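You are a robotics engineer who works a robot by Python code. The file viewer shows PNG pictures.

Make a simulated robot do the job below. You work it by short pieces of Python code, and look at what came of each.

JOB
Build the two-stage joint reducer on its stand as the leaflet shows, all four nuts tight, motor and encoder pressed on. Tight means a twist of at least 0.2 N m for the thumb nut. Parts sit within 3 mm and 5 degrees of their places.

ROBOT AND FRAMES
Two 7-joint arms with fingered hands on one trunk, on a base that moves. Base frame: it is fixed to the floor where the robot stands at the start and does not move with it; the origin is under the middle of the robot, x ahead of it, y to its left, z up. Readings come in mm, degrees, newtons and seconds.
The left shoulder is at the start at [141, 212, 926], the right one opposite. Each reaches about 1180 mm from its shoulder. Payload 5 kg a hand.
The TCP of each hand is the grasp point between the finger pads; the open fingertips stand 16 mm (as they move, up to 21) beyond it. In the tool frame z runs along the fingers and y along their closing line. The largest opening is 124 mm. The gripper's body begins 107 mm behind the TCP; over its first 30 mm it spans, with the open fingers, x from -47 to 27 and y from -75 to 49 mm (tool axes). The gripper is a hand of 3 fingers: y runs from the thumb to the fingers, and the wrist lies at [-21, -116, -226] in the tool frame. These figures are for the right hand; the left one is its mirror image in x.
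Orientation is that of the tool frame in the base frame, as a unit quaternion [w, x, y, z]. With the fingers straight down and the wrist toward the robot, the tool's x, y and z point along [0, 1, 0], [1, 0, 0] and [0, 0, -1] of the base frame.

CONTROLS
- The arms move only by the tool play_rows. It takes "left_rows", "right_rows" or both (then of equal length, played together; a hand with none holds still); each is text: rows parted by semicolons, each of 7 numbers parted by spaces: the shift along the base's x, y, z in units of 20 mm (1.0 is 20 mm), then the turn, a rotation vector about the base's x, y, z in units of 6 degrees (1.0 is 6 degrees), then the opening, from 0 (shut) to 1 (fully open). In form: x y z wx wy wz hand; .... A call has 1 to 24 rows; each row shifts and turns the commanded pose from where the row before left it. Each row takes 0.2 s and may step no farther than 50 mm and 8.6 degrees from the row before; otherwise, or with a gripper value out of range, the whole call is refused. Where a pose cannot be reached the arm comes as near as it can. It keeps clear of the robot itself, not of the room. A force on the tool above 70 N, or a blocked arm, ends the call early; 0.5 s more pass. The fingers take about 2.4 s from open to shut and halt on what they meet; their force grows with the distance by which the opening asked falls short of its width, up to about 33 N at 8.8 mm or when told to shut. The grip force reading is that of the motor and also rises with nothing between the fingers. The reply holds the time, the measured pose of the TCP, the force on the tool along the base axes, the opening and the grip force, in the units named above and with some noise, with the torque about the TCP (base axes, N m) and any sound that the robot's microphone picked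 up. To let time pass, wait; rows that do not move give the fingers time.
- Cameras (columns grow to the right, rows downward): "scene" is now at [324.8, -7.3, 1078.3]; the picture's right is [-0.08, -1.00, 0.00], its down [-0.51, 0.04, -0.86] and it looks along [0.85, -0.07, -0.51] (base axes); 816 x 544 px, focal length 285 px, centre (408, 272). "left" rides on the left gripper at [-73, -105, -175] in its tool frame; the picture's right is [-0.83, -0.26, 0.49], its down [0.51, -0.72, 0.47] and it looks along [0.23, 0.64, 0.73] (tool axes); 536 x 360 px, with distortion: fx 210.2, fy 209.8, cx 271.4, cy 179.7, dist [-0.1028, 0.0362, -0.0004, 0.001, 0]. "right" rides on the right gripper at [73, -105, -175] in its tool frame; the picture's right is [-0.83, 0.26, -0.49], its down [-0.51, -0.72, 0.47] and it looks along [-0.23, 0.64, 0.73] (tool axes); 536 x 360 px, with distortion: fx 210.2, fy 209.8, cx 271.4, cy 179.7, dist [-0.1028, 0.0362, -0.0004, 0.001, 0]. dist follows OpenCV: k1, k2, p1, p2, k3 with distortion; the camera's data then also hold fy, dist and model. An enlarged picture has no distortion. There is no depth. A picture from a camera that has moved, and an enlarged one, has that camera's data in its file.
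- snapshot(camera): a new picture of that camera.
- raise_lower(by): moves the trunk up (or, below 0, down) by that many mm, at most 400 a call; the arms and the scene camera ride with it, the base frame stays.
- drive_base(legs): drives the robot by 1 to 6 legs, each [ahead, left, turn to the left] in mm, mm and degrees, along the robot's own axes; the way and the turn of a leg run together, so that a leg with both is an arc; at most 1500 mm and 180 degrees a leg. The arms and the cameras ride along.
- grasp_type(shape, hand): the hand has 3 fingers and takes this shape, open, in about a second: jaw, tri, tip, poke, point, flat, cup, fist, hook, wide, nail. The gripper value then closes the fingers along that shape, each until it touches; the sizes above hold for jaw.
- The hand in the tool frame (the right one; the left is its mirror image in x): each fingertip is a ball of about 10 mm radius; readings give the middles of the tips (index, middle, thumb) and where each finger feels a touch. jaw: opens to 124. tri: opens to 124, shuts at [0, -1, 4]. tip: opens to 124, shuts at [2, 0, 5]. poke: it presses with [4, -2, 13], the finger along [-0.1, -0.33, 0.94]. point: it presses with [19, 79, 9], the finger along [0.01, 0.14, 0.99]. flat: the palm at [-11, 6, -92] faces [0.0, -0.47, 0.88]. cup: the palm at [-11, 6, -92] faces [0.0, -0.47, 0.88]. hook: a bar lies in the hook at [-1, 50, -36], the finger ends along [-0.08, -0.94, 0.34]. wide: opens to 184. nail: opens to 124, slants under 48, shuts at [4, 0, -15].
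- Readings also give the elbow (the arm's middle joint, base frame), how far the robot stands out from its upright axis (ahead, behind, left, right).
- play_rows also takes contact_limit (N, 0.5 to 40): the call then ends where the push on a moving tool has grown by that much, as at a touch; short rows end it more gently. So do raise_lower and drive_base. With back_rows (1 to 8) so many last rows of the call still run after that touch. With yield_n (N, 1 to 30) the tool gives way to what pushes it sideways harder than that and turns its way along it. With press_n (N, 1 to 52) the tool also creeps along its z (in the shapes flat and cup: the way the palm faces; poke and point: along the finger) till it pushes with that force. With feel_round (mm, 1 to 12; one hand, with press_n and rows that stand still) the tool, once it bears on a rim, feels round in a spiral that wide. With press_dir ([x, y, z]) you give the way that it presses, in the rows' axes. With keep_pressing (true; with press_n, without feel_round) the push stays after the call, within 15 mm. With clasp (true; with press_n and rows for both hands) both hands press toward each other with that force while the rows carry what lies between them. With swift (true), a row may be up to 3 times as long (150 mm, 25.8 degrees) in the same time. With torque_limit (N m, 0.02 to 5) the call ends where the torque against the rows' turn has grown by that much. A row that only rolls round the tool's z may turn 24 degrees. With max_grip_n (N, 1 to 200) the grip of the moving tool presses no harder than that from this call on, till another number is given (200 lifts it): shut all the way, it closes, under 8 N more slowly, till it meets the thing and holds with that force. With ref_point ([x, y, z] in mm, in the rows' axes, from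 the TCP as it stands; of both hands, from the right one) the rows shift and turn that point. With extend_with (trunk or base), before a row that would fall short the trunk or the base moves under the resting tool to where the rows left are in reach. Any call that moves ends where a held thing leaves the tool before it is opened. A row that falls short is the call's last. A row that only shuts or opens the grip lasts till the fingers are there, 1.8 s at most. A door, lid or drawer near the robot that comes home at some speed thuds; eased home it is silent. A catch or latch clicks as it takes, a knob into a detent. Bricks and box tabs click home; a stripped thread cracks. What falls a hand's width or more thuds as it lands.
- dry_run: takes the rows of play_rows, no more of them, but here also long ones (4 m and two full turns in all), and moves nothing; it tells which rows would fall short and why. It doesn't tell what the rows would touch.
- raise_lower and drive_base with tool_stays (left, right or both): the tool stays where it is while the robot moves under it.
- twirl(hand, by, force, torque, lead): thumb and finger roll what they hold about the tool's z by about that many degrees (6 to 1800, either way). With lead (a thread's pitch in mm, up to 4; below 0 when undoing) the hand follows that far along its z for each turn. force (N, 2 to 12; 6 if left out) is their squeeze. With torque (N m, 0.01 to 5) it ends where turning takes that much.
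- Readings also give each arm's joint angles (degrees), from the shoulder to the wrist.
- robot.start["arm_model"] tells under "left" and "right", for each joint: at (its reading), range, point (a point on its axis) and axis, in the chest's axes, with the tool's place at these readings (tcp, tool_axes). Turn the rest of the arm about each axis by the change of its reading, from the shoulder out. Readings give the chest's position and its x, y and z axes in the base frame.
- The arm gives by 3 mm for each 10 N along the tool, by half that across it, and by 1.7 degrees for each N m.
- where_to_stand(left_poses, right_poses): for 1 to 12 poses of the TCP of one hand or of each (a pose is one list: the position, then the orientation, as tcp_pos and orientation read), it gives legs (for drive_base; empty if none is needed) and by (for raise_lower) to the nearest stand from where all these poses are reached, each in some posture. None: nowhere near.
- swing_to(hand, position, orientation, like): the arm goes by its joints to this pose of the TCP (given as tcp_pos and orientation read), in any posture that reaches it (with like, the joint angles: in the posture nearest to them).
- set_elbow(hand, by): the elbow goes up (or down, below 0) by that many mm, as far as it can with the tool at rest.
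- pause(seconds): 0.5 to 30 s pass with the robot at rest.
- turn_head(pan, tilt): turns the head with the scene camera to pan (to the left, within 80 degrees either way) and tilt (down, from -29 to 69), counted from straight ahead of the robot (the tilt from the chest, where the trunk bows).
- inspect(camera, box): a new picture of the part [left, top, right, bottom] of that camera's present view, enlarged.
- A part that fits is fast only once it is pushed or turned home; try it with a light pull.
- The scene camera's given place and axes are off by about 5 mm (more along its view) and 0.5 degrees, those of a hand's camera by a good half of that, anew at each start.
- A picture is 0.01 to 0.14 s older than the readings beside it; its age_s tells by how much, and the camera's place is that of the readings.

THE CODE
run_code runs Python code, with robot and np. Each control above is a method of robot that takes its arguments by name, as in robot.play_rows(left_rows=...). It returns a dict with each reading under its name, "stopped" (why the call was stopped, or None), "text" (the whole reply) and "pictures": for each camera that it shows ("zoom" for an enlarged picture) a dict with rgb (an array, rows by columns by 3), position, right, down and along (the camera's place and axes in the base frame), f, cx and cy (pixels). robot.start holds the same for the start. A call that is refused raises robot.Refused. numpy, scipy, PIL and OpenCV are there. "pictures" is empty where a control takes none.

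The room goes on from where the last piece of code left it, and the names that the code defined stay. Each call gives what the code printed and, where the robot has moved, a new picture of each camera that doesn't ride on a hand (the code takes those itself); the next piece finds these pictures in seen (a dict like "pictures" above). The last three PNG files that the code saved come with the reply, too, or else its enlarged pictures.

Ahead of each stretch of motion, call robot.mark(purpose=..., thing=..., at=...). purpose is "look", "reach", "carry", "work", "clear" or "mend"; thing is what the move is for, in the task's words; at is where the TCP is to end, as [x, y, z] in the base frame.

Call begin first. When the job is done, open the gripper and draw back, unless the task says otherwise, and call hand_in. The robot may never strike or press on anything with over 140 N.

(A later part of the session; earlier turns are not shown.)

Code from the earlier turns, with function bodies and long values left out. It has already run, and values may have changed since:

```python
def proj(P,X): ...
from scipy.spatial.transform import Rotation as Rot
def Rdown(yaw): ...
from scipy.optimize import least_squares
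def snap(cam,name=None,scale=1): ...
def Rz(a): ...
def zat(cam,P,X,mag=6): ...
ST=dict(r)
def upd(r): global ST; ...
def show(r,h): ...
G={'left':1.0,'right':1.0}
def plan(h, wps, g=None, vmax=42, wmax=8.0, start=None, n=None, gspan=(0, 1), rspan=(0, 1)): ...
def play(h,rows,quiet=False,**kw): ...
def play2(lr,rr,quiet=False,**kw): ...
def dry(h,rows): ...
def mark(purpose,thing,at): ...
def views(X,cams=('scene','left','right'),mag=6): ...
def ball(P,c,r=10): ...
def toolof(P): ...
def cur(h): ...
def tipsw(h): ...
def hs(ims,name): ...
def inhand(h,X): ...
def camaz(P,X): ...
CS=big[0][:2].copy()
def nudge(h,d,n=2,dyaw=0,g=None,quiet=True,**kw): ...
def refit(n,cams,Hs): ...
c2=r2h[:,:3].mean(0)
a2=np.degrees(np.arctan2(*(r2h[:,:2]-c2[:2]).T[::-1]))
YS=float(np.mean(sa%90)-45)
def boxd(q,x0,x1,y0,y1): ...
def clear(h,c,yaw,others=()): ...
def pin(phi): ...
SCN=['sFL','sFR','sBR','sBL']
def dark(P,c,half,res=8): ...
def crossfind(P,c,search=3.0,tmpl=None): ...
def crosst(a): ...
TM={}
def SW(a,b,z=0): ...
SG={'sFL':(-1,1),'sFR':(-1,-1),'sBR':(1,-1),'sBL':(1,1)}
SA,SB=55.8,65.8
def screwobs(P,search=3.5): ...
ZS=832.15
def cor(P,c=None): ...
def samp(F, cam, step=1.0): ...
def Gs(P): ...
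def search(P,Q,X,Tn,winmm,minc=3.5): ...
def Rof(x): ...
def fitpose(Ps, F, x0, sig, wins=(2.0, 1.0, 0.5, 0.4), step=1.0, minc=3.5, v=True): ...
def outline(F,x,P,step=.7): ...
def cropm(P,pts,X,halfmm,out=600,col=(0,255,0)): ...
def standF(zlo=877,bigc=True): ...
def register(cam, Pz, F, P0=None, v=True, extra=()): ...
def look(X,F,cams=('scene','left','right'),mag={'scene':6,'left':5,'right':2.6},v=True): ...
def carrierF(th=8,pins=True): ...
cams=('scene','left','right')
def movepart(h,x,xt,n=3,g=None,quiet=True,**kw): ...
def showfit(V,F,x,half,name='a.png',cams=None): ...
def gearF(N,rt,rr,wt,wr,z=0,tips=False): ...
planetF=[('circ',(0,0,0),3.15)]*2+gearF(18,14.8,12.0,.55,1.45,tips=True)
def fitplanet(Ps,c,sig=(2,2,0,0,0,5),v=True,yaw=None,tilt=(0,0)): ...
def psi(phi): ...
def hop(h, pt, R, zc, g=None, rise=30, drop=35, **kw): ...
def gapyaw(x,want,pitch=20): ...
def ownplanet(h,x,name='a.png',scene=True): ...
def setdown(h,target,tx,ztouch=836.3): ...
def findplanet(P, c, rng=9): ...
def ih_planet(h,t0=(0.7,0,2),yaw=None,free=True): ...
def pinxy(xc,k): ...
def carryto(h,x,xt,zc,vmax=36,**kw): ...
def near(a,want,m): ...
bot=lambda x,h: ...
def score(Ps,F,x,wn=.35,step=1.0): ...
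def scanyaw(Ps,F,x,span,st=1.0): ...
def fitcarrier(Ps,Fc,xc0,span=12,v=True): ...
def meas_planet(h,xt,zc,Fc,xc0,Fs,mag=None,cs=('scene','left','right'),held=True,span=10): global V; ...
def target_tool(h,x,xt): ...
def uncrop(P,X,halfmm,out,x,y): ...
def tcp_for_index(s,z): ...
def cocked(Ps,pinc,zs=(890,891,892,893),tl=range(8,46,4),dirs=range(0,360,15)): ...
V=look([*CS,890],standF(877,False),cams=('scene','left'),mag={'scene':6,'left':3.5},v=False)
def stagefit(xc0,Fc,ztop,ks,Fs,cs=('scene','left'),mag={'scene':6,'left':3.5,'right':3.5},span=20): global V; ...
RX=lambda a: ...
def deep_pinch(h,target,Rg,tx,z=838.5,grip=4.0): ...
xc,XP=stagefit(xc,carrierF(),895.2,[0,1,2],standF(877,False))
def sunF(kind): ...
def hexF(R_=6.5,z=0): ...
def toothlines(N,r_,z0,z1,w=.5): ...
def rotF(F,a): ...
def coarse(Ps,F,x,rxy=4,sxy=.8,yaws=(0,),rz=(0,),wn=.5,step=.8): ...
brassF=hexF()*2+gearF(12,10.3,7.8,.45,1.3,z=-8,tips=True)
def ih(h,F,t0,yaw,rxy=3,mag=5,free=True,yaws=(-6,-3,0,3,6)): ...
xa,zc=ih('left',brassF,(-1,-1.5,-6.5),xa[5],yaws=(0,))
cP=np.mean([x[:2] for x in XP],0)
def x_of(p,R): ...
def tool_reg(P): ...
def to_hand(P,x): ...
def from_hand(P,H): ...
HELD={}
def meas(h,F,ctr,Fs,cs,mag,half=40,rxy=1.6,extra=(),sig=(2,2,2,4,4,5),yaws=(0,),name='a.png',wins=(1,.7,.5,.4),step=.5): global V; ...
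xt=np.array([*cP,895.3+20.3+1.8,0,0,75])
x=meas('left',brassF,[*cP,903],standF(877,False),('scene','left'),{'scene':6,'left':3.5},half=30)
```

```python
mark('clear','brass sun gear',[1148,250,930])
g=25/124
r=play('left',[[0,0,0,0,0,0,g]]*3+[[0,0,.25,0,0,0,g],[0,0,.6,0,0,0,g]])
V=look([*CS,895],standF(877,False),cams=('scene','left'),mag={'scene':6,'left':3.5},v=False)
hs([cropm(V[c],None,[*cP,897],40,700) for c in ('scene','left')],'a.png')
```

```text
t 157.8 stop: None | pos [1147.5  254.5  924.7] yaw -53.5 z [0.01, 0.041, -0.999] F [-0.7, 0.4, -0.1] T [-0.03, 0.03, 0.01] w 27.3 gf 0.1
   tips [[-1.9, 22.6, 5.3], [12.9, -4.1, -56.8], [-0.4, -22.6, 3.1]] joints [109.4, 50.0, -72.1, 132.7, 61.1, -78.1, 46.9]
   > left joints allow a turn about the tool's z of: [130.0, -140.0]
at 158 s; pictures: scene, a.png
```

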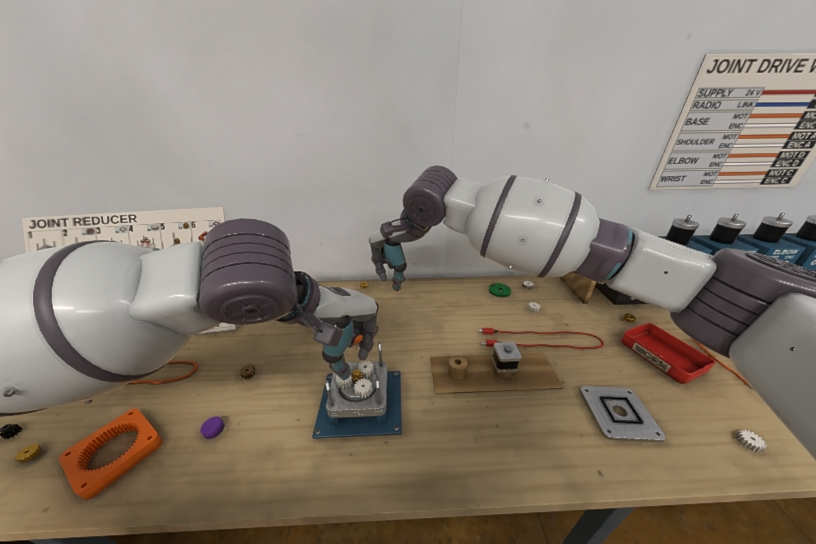

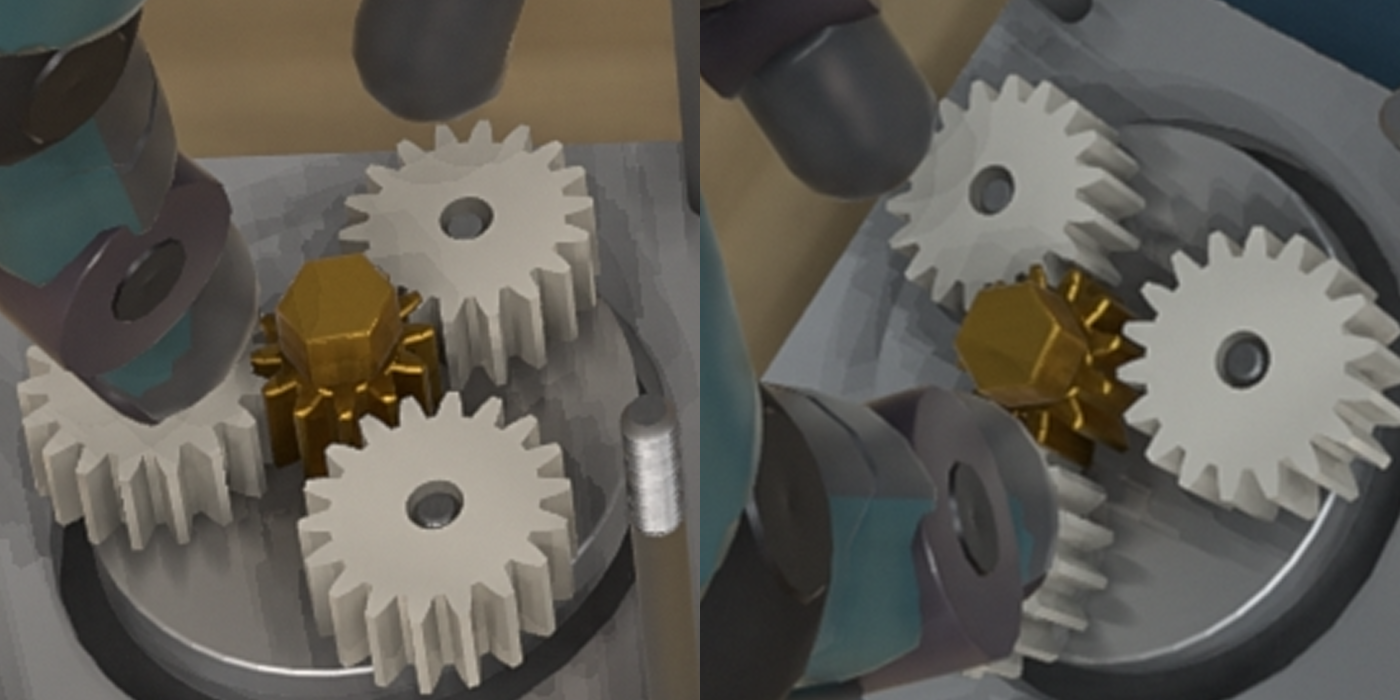

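```python
mark('reach','ring gear',[c2[0],c2[1],838])
r=upd(robot.grasp_type(shape='tri',hand='right')); G['right']=1.0
p,R=cur('left')
lr=plan('left',[(p+[0,0,22],None),(p+[15,35,38],None),(p+[60,130,30],None),([1245,450,920],Rdown(-105))],rspan=(.2,1),n=13)
yr2=float(np.mean(a2%90)-45); Rg=Rdown(yr2); print(yr2)
pt=np.array([c2[0],c2[1],875.]); p,R=cur('right')
rr=plan('right',[(pt+[-15,-25,40],None),(pt,Rg)],g=116/124,n=10)
rr=np.vstack([[[0,0,0,0,0,0,1]]*3,rr])
assert dry('left',lr) and dry('right',rr); r=play2(lr,rr)
xc,XP=stagefit(xc,carrierF(),895.2,[0,1,2],standF(877,False))
xsun=fitpose([V['scene'],V['left']],brassF,coarse([V['scene'],V['left']],brassF,np.r_[cP,903.5,0,0,75],1.6,yaws=(-6,-3,0,3,6)),(1,1,1,3,3,5),wins=(1,.6,.4),step=.5); print('sun off',xsun[:2]-CS)
def ringF(h=21.8,a=48.0,teeth=False,bottom=True):
    F=[('circ',(sx*38.9,sy*38.9,0),3.2) for sx in (1,-1) for sy in (1,-1)]*2
    for k in range(4):
        R=Rz(90*k); F.append(('line',R@[a,-37,0],R@[a,37,0]))
    return F
P0=snap('right'); zr=zat('right',P0,c2,1.9)
xr=fitpose([zr],ringF(),coarse([zr],ringF(),np.r_[c2,0,0,yr2],3,1.0),(2,2,1,0,0,2),wins=(1.5,.8,.4)); print(inhand('right',xr[:3]))
tw=tipsw('right')
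hs([cropm(zr,np.vstack([outline(ringF(),xr,zr)]+[ball(zr,t,9.2) for t in tw]),c2+[0,0,10],85,800)],'b.png')
```

```text
14.20856126884506
t 162.1 stop: None | pos [1246.5  450.1  920.3] yaw -104.8 z [0.0, -0.0, -1.0] F [0.4, -0.5, -0.6] T [0.01, -0.02, 0.01] w 27.3 gf 0.1
   tips [[-1.9, 22.6, 5.3], [12.9, -4.1, -56.8], [-0.4, -22.6, 3.1]] joints [102.6, 69.6, -64.2, 111.2, 112.2, -72.4, -47.6]
   > left joints allow a turn about the tool's z of: [140.0, -190.0]
   > right joints allow a turn about the tool's z of: [120.0, -90.0]
t 162.1 stop: None | pos [1443.   254.   874.4] yaw 14.3 z [-0.001, -0.004, -1.0] F [0.3, -0.2, 0.4] T [0.01, -0.03, 0.03] w 112.9 gf 0.1
   tips [[11.4, 66.6, 4.0], [-12.0, 67.7, 5.1], [0.4, -69.1, 2.8]] joints [113.0, 13.6, -78.8, 77.0, 59.8, -63.7, 30.9]
   > left joints allow a turn about the tool's z of: [140.0, -190.0]
   > right joints allow a turn about the tool's z of: [120.0, -90.0]
  fit [1151.92  273.54  895.46   -0.36   -0.17   -5.12] [('scene', 276, 289), ('left', 200, 290)]
   planet 0 r 22.19 phi 67.46 psi 14.88 z 895.46
  fit [1120.78  249.34  895.51   -0.3    -0.41   -4.69] [('scene', 280, 290), ('left', 187, 276)]
   planet 1 r 22.93 phi 189.29 psi 15.31 z 895.51
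  fit [1157.48  234.41  895.49   -0.43   -0.39   -5.6 ] [('scene', 260, 275), ('left', 161, 257)]
   planet 2 r 23.34 phi 307.05 psi 14.40 z 895.49
  fit [1145.48  253.03  903.94   -3.35   -1.25   74.7 ] [('scene', 177, 261), ('left', 138, 272)]
sun off [ 2.07 -0.01]
  fit [1442.71  254.88  846.55    0.      0.     14.58] [('right', 114, 216)]
[-0.3  -0.98 28.16]
at 162 s; pictures: scene, a.png, b.png
```

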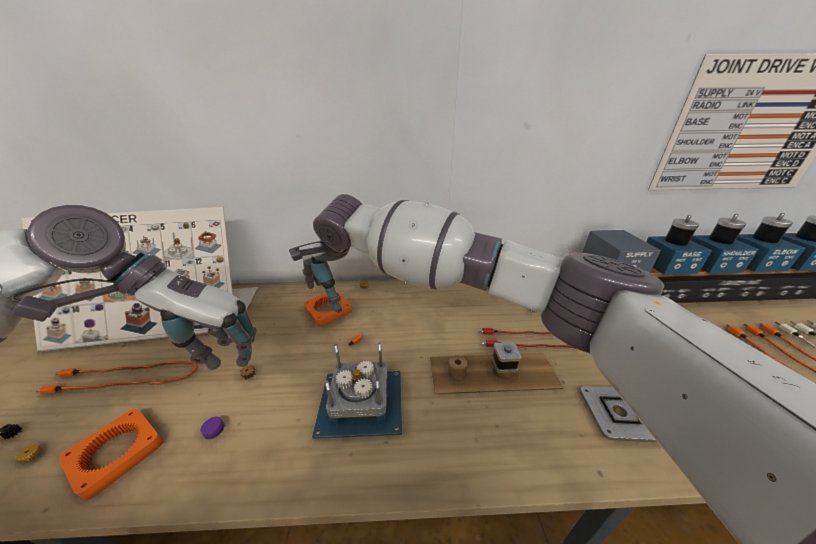

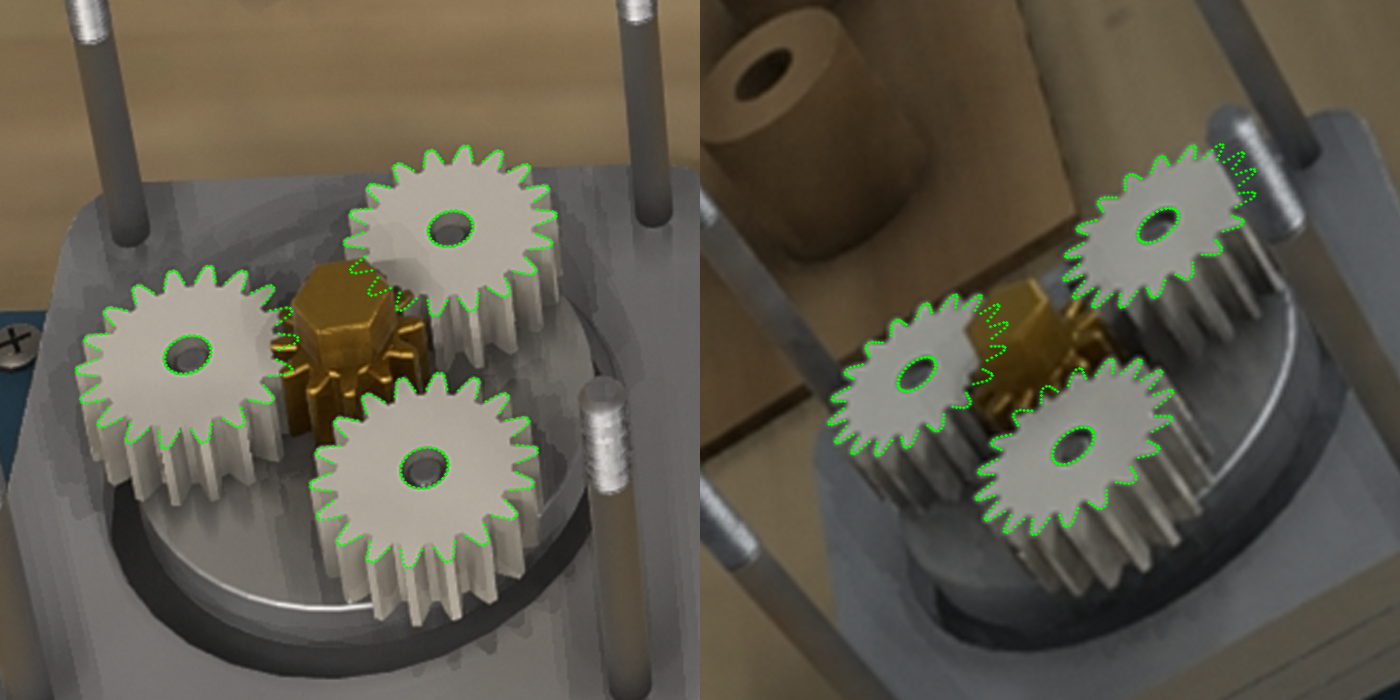

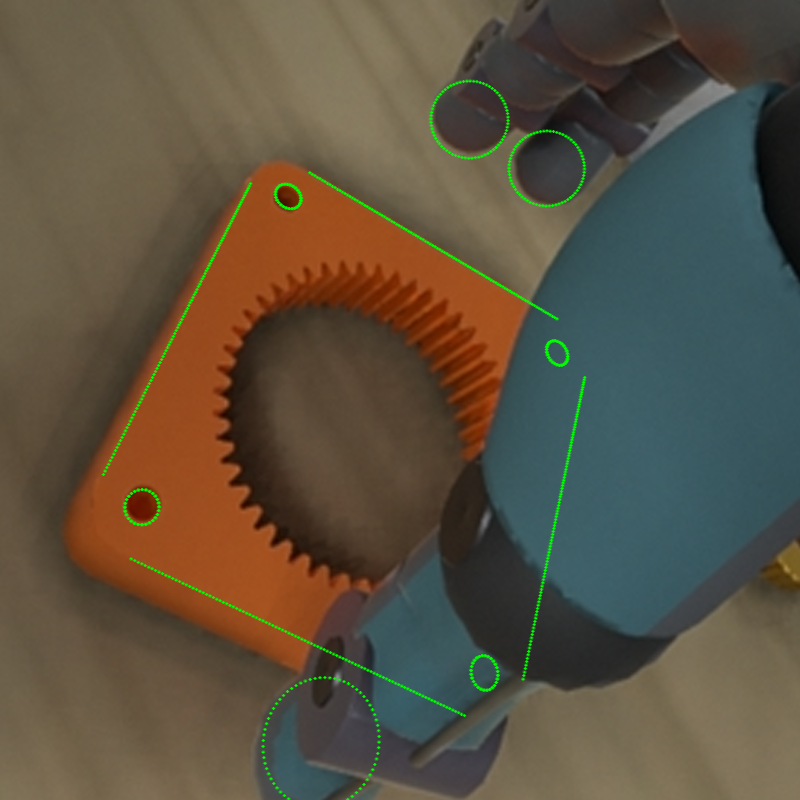

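```python
hs([cropm(V[c],outline(brassF,xsun,V[c],.5),[*cP,898],20,600) for c in ('scene','left')],'b.png')
Rg=Rdown(14.4); pg=np.array([xr[0],xr[1],840.])-Rg@[-.3,-.5,0]
r=play('right',plan('right',[(pg,Rg)],n=5),quiet=True)
r=play('right',[[0,0,0,0,0,0,0]]*2,max_grip_n=14)
P0=snap('right'); zr=zat('right',P0,c2,1.7)
xr=fitpose([zr],ringF(),coarse([zr],ringF(),np.r_[c2,0,0,yr2],3,1.0),(2,2,1,0,0,2),wins=(1.5,.8,.4)); print(inhand('right',xr[:3])); HELD['right']=to_hand(zr,xr)
hs([cropm(zr,outline(ringF(),xr,zr),c2,85,700),cropm(zat('scene',snap('scene'),c2,6),None,c2,85,700)],'a.png')
```

```text
t 164.8 stop: None | pos [1442.6  253.4  841.8] yaw 14.3 z [-0.001, -0.004, -1.0] F [0.0, 0.8, 0.1] T [0.01, -0.01, 0.0] w 91.2 gf 14.6
   tips [[12.2, 57.4, 5.2], [-10.9, 57.6, 5.0], [0.0, -56.3, 2.6]] joints [110.6, 13.6, -79.3, 76.6, 57.9, -61.9, 30.9]
   > left_mean force: [-0.15, 0.0, -0.06]
   > right_mean force: [0.1, 0.14, -0.17]
   > right_touch: [[12.0, 50.3, 5.8], [-12.3, 50.9, 4.5], [0.3, -48.0, 2.9]]
   > right joints allow a turn about the tool's z of: [120.0, -90.0]
  fit [1440.98  256.06  846.34    0.      0.     15.04] [('right', 95, 181)]
[ 1.89 -1.63 -5.12]
at 165 s; pictures: scene, b.png, a.png
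```

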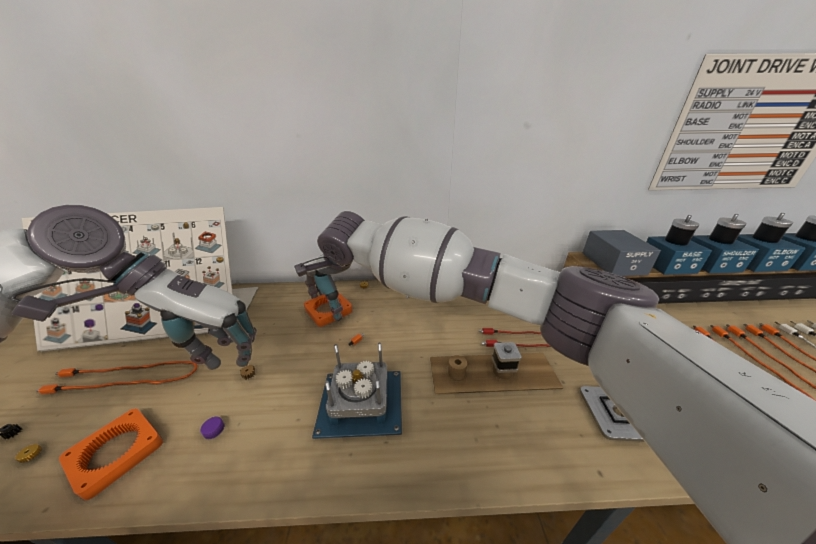

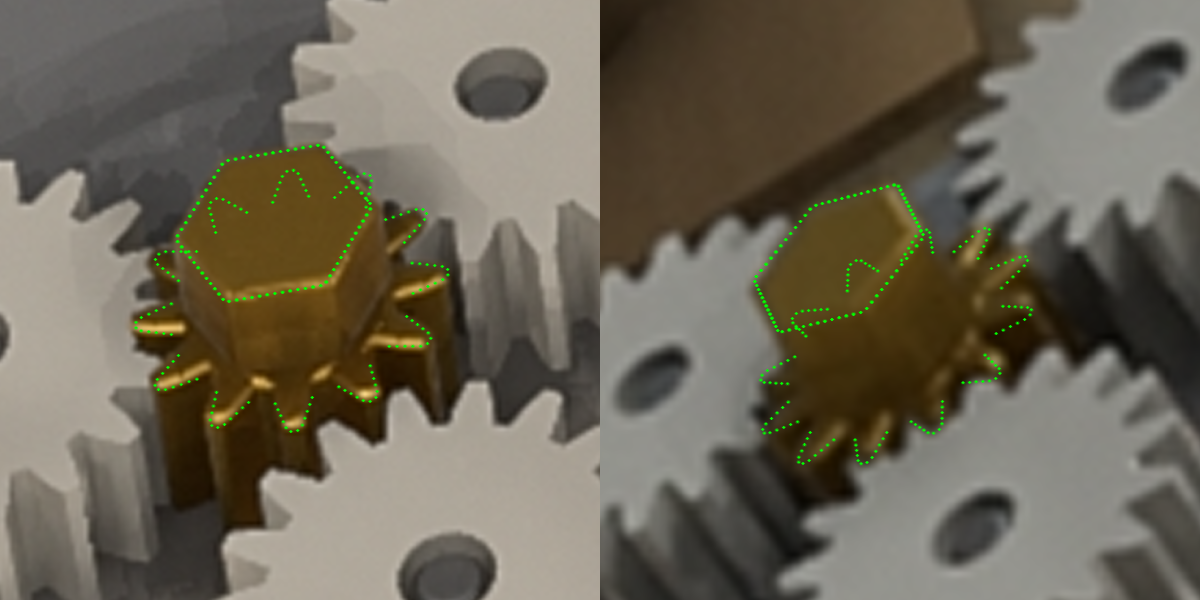

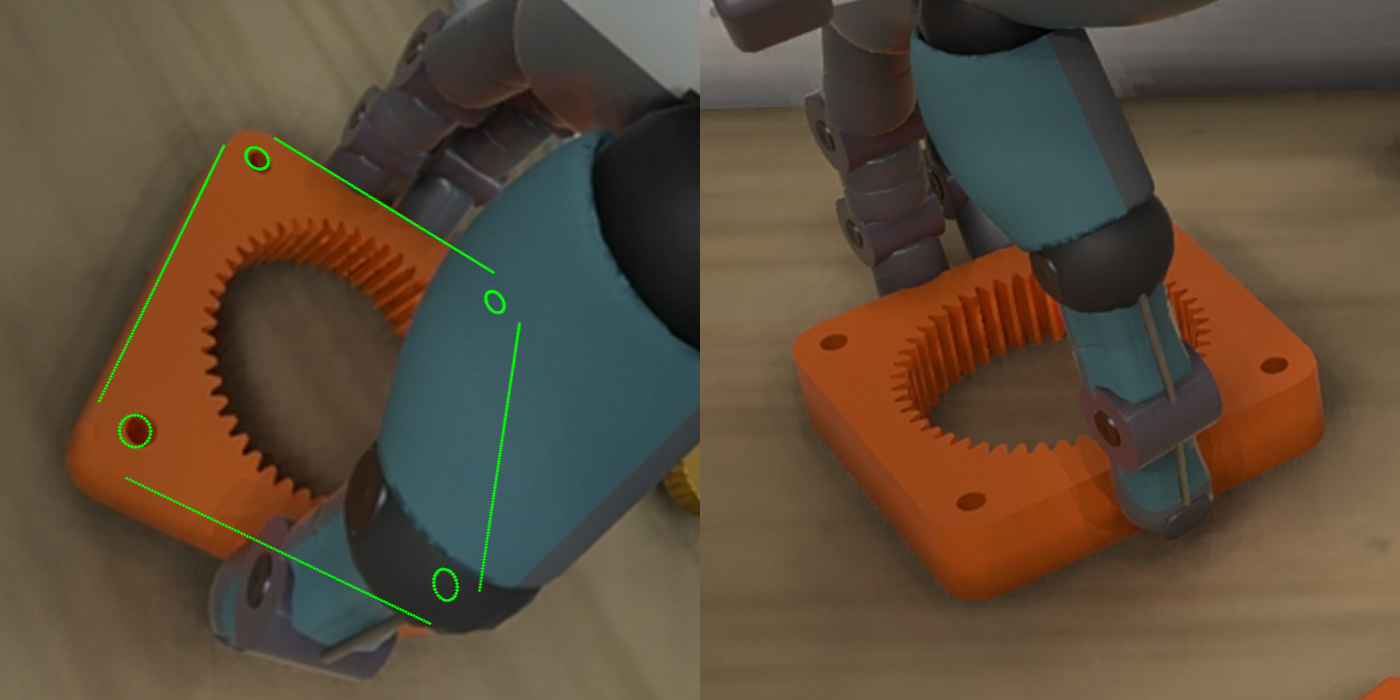

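```python
RF=ringF(a=48.9)+gearF(48,34.9,37.4,.65,1.65)
xr=fitpose([zr],RF,coarse([zr],RF,np.r_[c2,0,0,14.3],3,.7),(2,2,1,0,0,2),wins=(1,.6,.4)); HELD['right']=to_hand(zr,xr); print(HELD['right'][0])
mark('carry','ring gear',[*CS,892])
xt=np.array([*CS,934.5+22+7,0,0,YS+90])
r=carryto('right',xr,xt,982,rspan=(.15,.85)); show(r,'right')
FS=standF(877,False)
x=meas('right',RF,[*CS,950],FS,cams,{'scene':5,'left':3,'right':1.7},half=75,sig=(2,2,2,2,2,2),step=.8,rxy=2.4)
print('bottom off',bot(x,22)[:2]-CS,'z',bot(x,22)[2],'yaw err',x[5]-YS-90)
```

```text
fit [1443.44  254.86  843.09    0.      0.     15.1 ] [('right', 185, 324)]
[ 0.12  0.46 -1.87]
rows 18 to [1143.35  252.57  961.63] yaw 67.1
t 168.9 stop: None | pos [1141.7  251.3  961.1] yaw 66.9 z [-0.002, -0.002, -1.0] F [0.3, -0.2, -0.4] T [0.01, 0.0, -0.02] w 91.0 gf 13.9
   tips [[12.2, 57.4, 5.2], [-10.9, 57.6, 5.0], [0.3, -54.8, 2.8]] joints [109.8, 35.7, -67.9, 116.6, 91.6, -70.9, -8.7]
   > right_touch: [[11.9, 51.1, 4.3], [-11.5, 51.0, 5.2], [0.8, -47.1, 2.5]]
   > right joints allow a turn about the tool's z of: [190.0, -170.0]
  fit [1143.2   254.75  964.57    0.02    0.24   67.01] [('scene', 647, 773), ('left', 63, 265), ('right', 358, 493)]
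  in hand [ 0.36  0.77 -1.75] dc [ 2.67 -0.44  2.02]
bottom off [-0.3   1.72] z 942.5736018430365 yaw err -0.7838563828962606
at 169 s; pictures: scene, a.png
```

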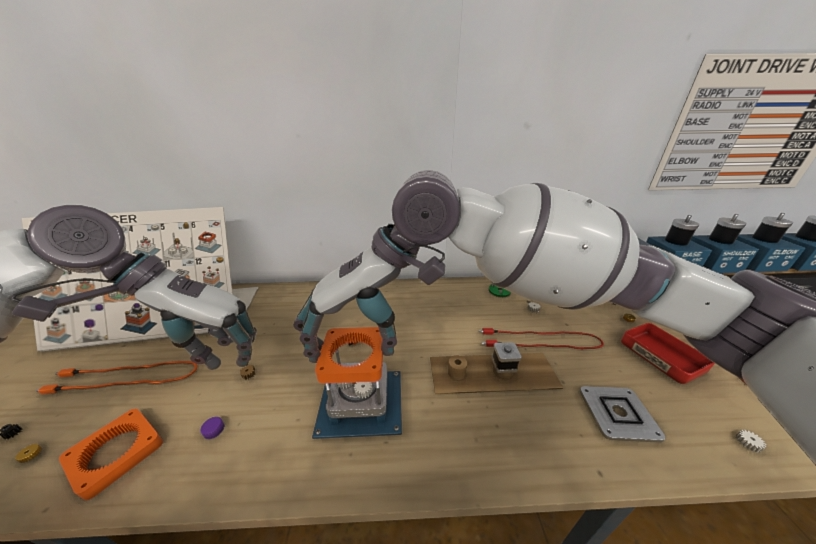

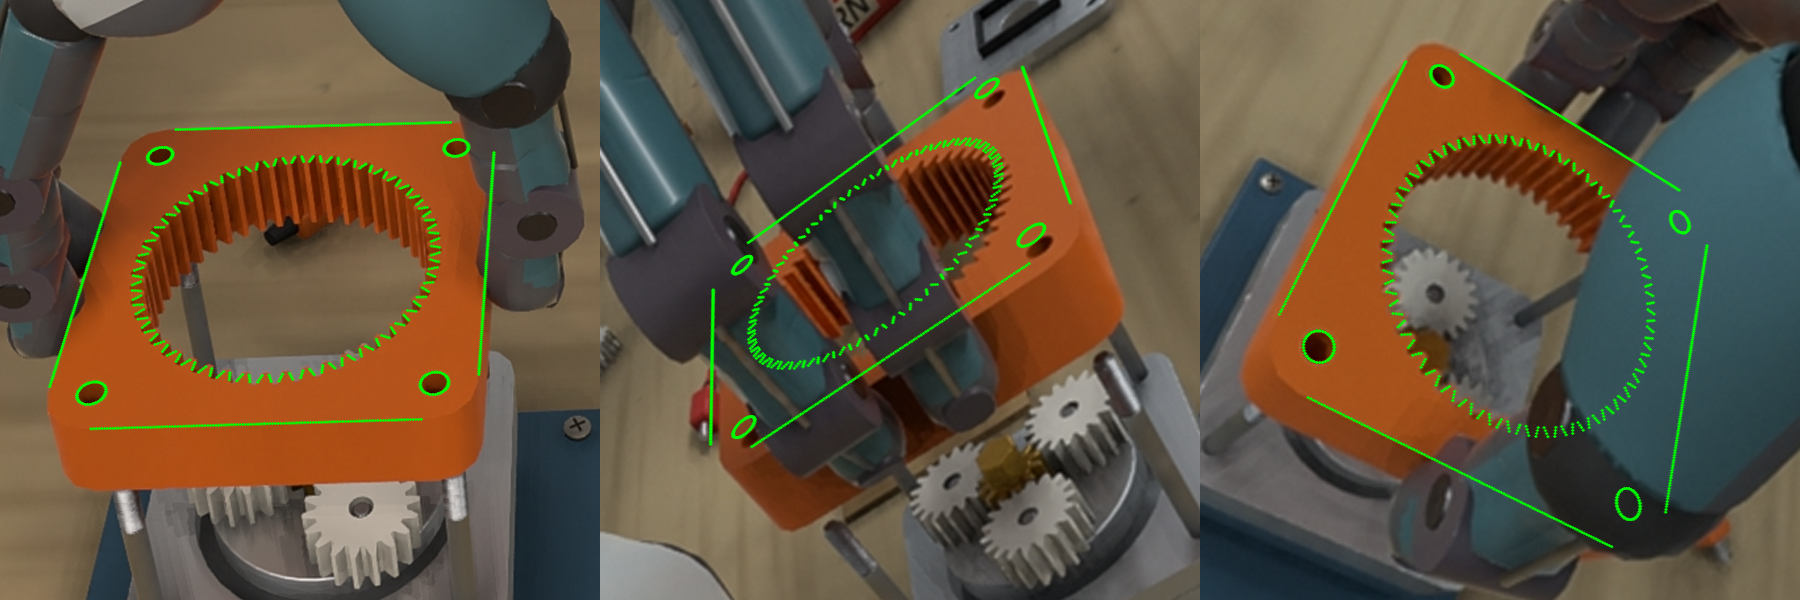

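```python
DC0={'scene':np.array([.7,-.1,-1,0,0,0]),'left':np.array([1.8,1.0,2.8,0,0,0]),'right':np.array([1.2,0.3,1.7,0,0,0])}
def register(cam,Pz,F,P0=None,v=True,extra=()):
    P0=P0 or snap(cam); obs=[]; h,w=P0['rgb'].shape[:2]; d0=DC0[cam]; P0['dc']=d0
    for n in SCN:
        c=SW(SG[n][0]*SA,SG[n][1]*SB,ZS); Q=cor(P0)
        if (c-Q['position'])@Q['along']<20: continue
        u,v_=proj(Q,c)
        if not(4<u<w-4 and 4<v_<h-4): continue
        z=zat(cam,P0,c,5.5); z['dc']=d0; X,q=crossfind(z,c,4.5,TM[n])
        if q>.66: obs.append((z,c,proj(cor(z),X)))
    d=d0.copy(); sg=np.array([1.5,1.5,1.5,.12,.12,.12])
    W_=lambda P,d:cor({**P,'dc':d})
    for wn in ([None] if obs else [2.5,1.5])+([2.0] if len(obs)==1 else [])+[1.2,.6,.4]:
        D=[]
        if wn and F:
            for P in Pz:
                Q=W_(P,d); A,Tn=samp(F,Q['position'],1.0); ok,e,n=search(P,Q,A,Tn,wn)
                if ok.sum()>1: D.append((P,A[ok],e[ok],n[ok],np.median((A-Q['position'])@Q['along'])/Q['f']))
        def f(y,parts=False):
            a=[(proj(W_(z,y),c)-uv)*((c-z['position'])@z['along'])/z['f'] for z,c,uv in obs]
            o=[((np.atleast_2d(proj(W_(P,y),A))-e)*n).sum(1)*mm for P,A,e,n,mm in D]
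            if parts: return a,o
            o=np.concatenate(o) if o else np.zeros(0); fs=max((wn or 1)/5,.1); o=np.sign(o)*np.sqrt(np.log1p((o/fs)**2))
            a=np.ravel(a)/.15; a=np.sign(a)*np.sqrt(9*np.log1p(a**2/9))
            return np.r_[a,o*.4,(y-d0)/sg]
        d=least_squares(f,d,x_scale=sg).x
    a,o=f(d,True)
    if v: print('  reg',cam,d,'screws',[round(float(np.linalg.norm(x)),2) for x in a],'edges',[(int((np.abs(x)<.2).sum()),len(x)) for x in o])
    for P in list(Pz)+[P0]: P['dc']=d; P['nscrew']=len(obs)
    return d
xt=np.array([*CS,934.5+22+2.0,0,0,YS+90]); xm=x.copy(); xm[:2]=xt[:2]+0.85*(x[:2]-xt[:2])
r=movepart('right',xm,xt,n=2)
V=look([*CS,935],FS,mag={'scene':5,'left':3,'right':1.7})
x=meas('right',RF,[*CS,945],FS,cams,{'scene':5,'left':3,'right':1.7},half=75,sig=(2,2,2,2,2,2),step=.8,rxy=0)
print('bottom off',bot(x,22)[:2]-CS,'z',bot(x,22)[2],'yaw err',x[5]-YS-90)
```

```text
reg scene [ 0.67 -0.15 -0.75  0.03 -0.01 -0.08] screws [0.14, 0.01, 0.06] edges [(178, 284)]
  reg left [ 0.11 -0.05  3.58 -0.03 -0.05 -0.04] screws [0.19, 0.18, 0.27] edges [(146, 283)]
  reg right [ 0.94  1.12  0.92  0.12  0.05 -0.05] screws [0.08, 0.08, 0.09] edges [(83, 193)]
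  fit [1142.79  253.16  958.78    0.44    0.26   68.03] [('scene', 599, 775), ('left', 302, 528), ('right', 309, 498)]
  in hand [ 0.44  0.54 -2.1 ] dc [0.97 1.2  0.94]
bottom off [-0.72  0.29] z 936.7853786509468 yaw err 0.23296517934902283
at 170 s; pictures: scene, a.png
```

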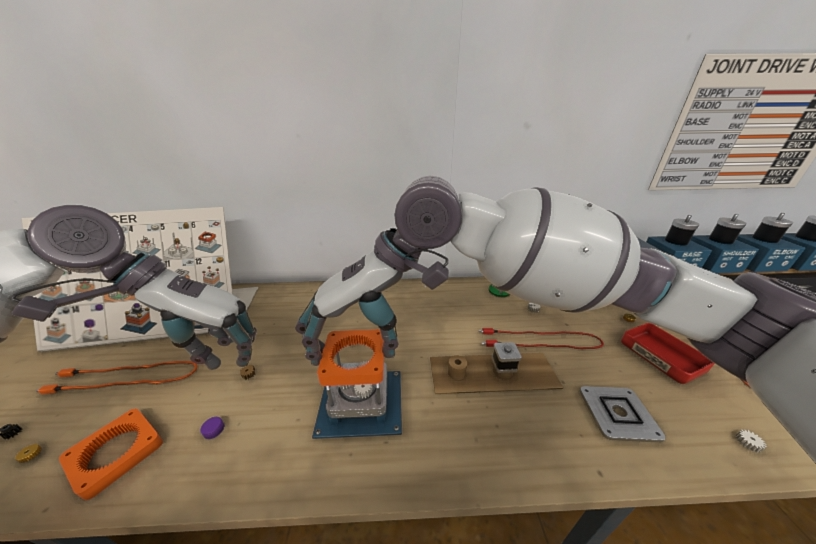

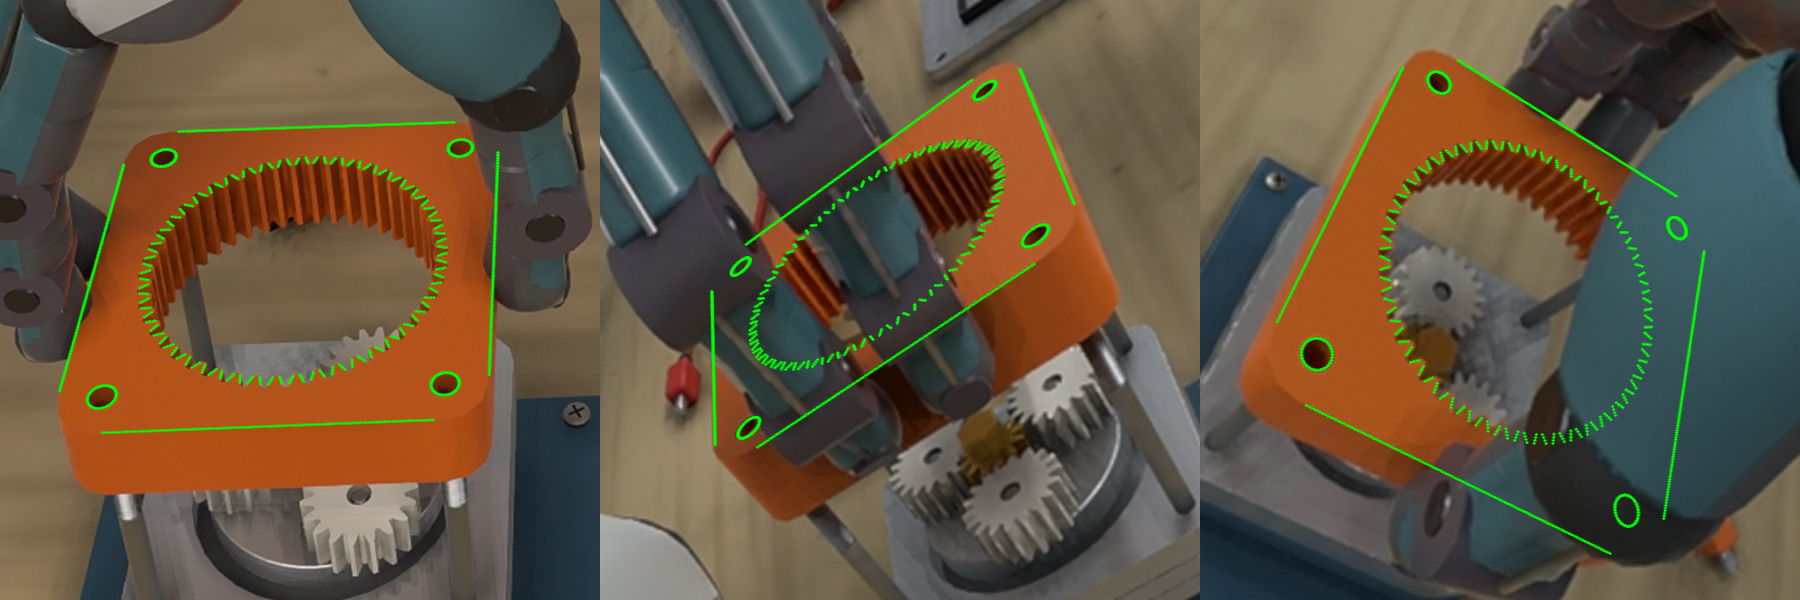

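```python
rows=[[.5/20,-.2/20,-.8/20,0,0,-.15/6,0]]+[[0,0,-1.5/20,0,0,0,0]]*4+[[0,0,-4/20,0,0,0,0]]*8
r=play('right',rows,contact_limit=6)
p,R=cur('right')
x=meas('right',RF,[*CS,p[2]-10],FS,cams,{'scene':5,'left':3,'right':1.7},half=75,sig=(2,2,2,2,2,2),step=.8,rxy=0)
print('bottom off',bot(x,22)[:2]-CS,'z',bot(x,22)[2],'yaw err',x[5]-YS-90)
```

```text
t 172.8 stop: None | pos [1142.2  250.1  917.5] yaw 67.7 z [0.003, 0.006, -1.0] F [-1.1, 0.1, -0.7] T [0.03, -0.02, 0.0] w 91.1 gf 13.8
   tips [[12.2, 57.4, 5.2], [-10.9, 57.6, 5.0], [0.3, -54.8, 2.8]] joints [106.4, 36.5, -69.8, 116.5, 89.1, -68.0, -11.5]
   > right_touch: [[11.8, 49.4, 4.9], [-12.3, 51.9, 5.5], [0.5, -48.2, 2.4]]
   > right joints allow a turn about the tool's z of: [160.0, -170.0]
  fit [1143.64  253.05  920.39    0.37    0.07   67.77] [('scene', 473, 744), ('left', 279, 490), ('right', 264, 490)]
  in hand [ 0.43  0.38 -2.05] dc [-0.49  1.4   1.6 ]
bottom off [0.2  0.15] z 898.3885523128718 yaw err -0.02234832218996985
at 173 s; pictures: scene, a.png
```

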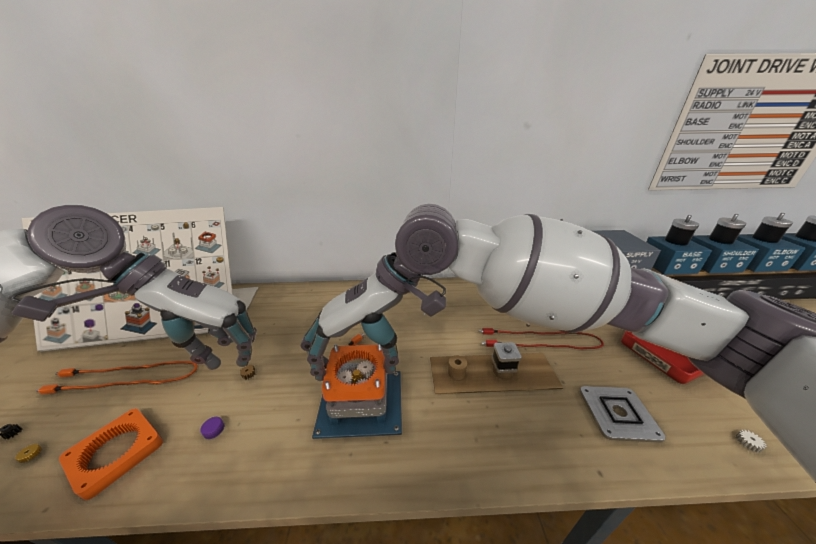

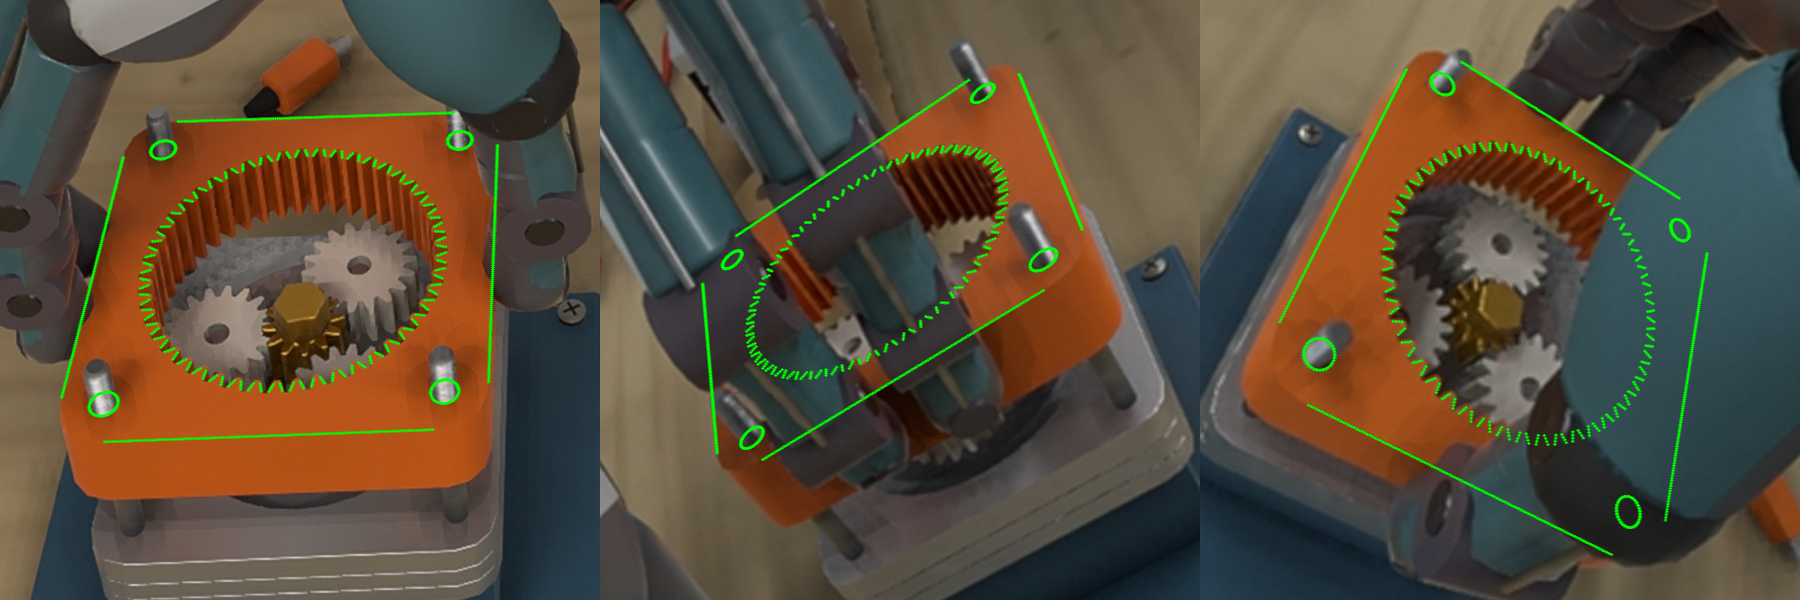

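```python
rows=[[-.1/20,0,-1.5/20,0,0,0,0]]*4+[[0,0,-3/20,0,0,0,0]]*7
r=play('right',rows,contact_limit=5)
p,R=cur('right')
x=meas('right',RF,[*CS,p[2]-5],FS,cams,{'scene':5,'left':3,'right':1.7},half=65,sig=(2,2,2,2,2,2),step=.8,rxy=0)
print('bottom off',bot(x,22)[:2]-CS,'z',bot(x,22)[2],'yaw err',x[5]-YS-90)
```

```text
t 175.8 stop: stopped in row 11 (right hand): the force on the tool changed by as much as was asked; the commanded pose now lies on the row's line, as far along as the tool got | pos [1142.1  248.9  892.6] yaw 67.6 z [0.0, 0.002, -1.0] F [-0.2, -0.9, 1.9] T [-0.09, 0.06, -0.08] w 91.2 gf 14.1
   tips [[12.5, 56.9, 5.0], [-11.1, 58.0, 5.2], [-0.1, -54.8, 2.7]] joints [105.2, 36.8, -71.5, 116.5, 87.5, -66.4, -12.1]
   > right_touch: [[12.4, 49.5, 4.8], [-12.6, 51.0, 4.7], [-0.3, -48.4, 2.7]]
   > right joints allow a turn about the tool's z of: [160.0, -170.0]
   > stopped in row 11 (right hand): the force on the tool changed by as much as was asked; the commanded pose now lies on the row's line, as far along as the tool got
  fit [1143.28  252.98  896.52   -0.02    0.14   68.4 ] [('scene', 529, 723), ('left', 222, 523), ('right', 280, 468)]
  in hand [ 0.42  0.45 -2.15] dc [1.04 0.62 2.13]
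bottom off [-0.19 -0.07] z 874.5190599579483 yaw err 0.6103941459324318
at 176 s; pictures: scene, a.png
```

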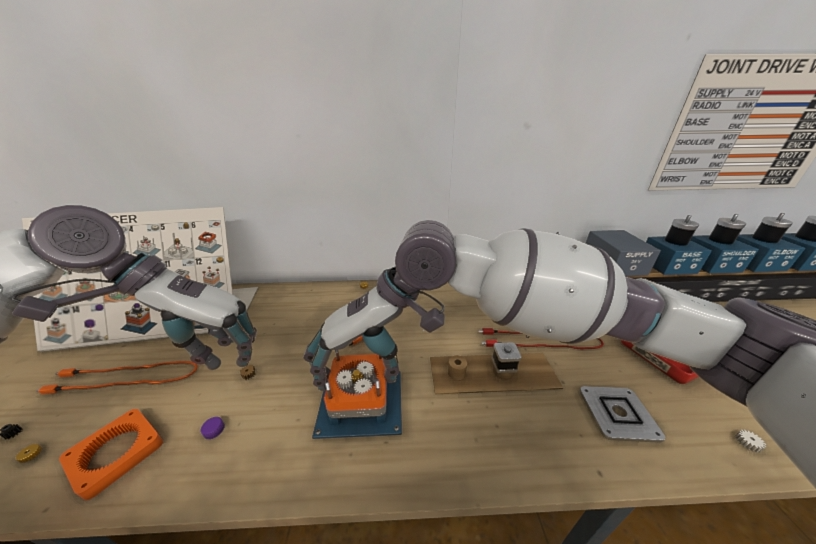

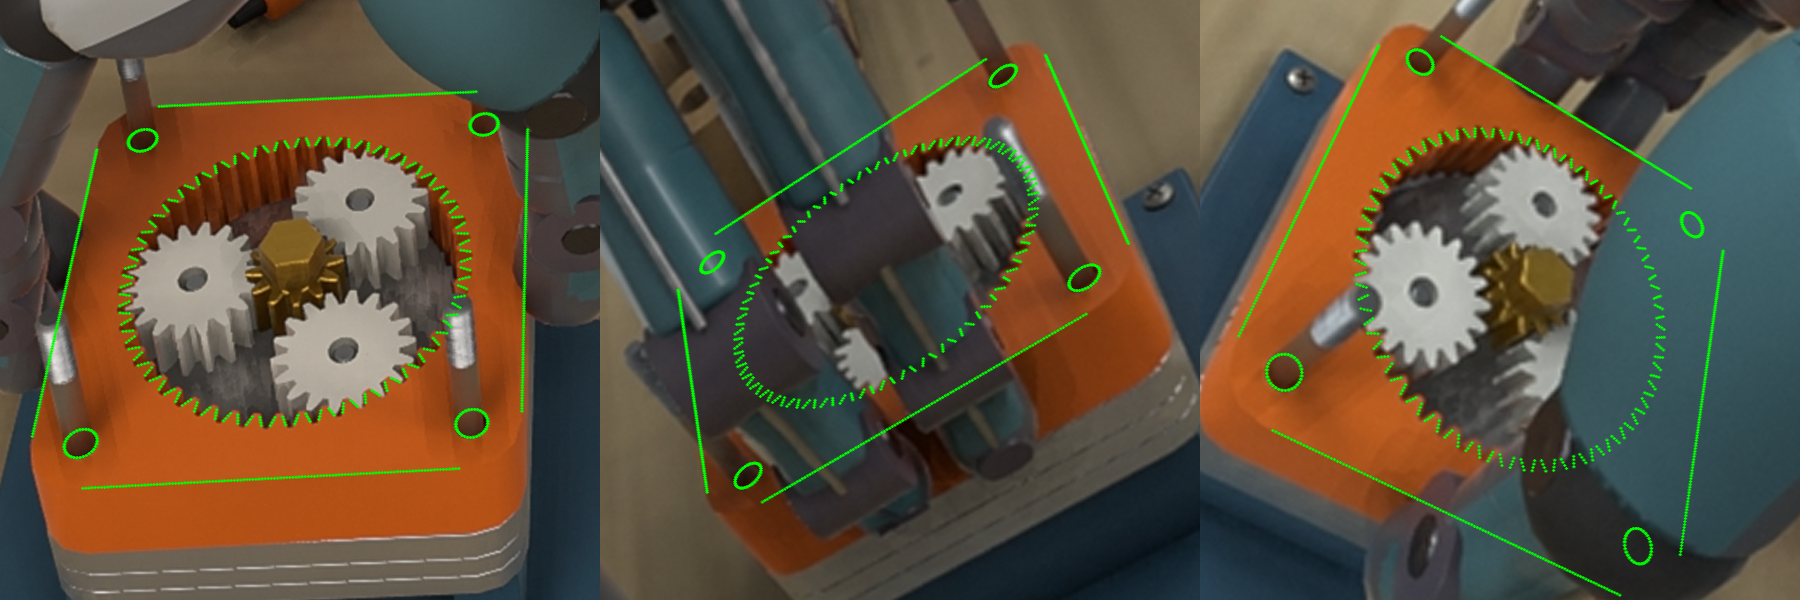

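```python
XR1=x.copy()
mark('clear','ring gear',[1143,252,960])
g=112/124
r=play('right',[[0,0,0,0,0,0,g]]*2+[[0,0,v/20,0,0,0,g] for v in (6,14,20,18,10)],quiet=True)
r=upd(robot.grasp_type(shape='nail',hand='right')); G['right']=1.0
pgn=np.array([1321.9,-220.5,830.2])
mark('reach','green carrier',[pgn[0],pgn[1],832])
Rg=Rdown(54); p,R=cur('right'); pt=np.array([pgn[0],pgn[1],846])-Rg@[3.5,-1,0]
rows=plan('right',[(p+[40,-90,5],None),(pt+[-40,90,85],None),(pt+[0,0,25],None),(pt,Rg)],g=72/124,gspan=(0,.7))
print(len(rows)); assert dry('right',rows); r=play('right',rows)
Vg=views(pgn+[0,0,15],cams=('scene','right'),mag={'scene':6,'right':2.2}); tw=tipsw('right')
hs([cropm(Vg[c],np.vstack([ball(Vg[c],t,9.2) for t in tw[[0,2]]]),pgn+[0,0,22],80,900) for c in ('scene','right')],'a.png')
```

```text
22
t 184.3 stop: None | pos [1324.2 -222.4  847.1] yaw 53.9 z [0.002, -0.001, -1.0] F [-0.4, -0.3, 0.4] T [0.0, 0.01, -0.01] w 71.8 gf 0.1
   tips [[0.0, 45.0, 5.2], [-12.7, -4.1, -56.4], [0.2, -46.9, 3.6]] joints [107.2, 37.6, -62.6, 50.7, 102.7, -79.0, -66.7]
   > right joints allow a turn about the tool's z of: [210.0, -30.0]
at 184 s; pictures: scene, a.png
```

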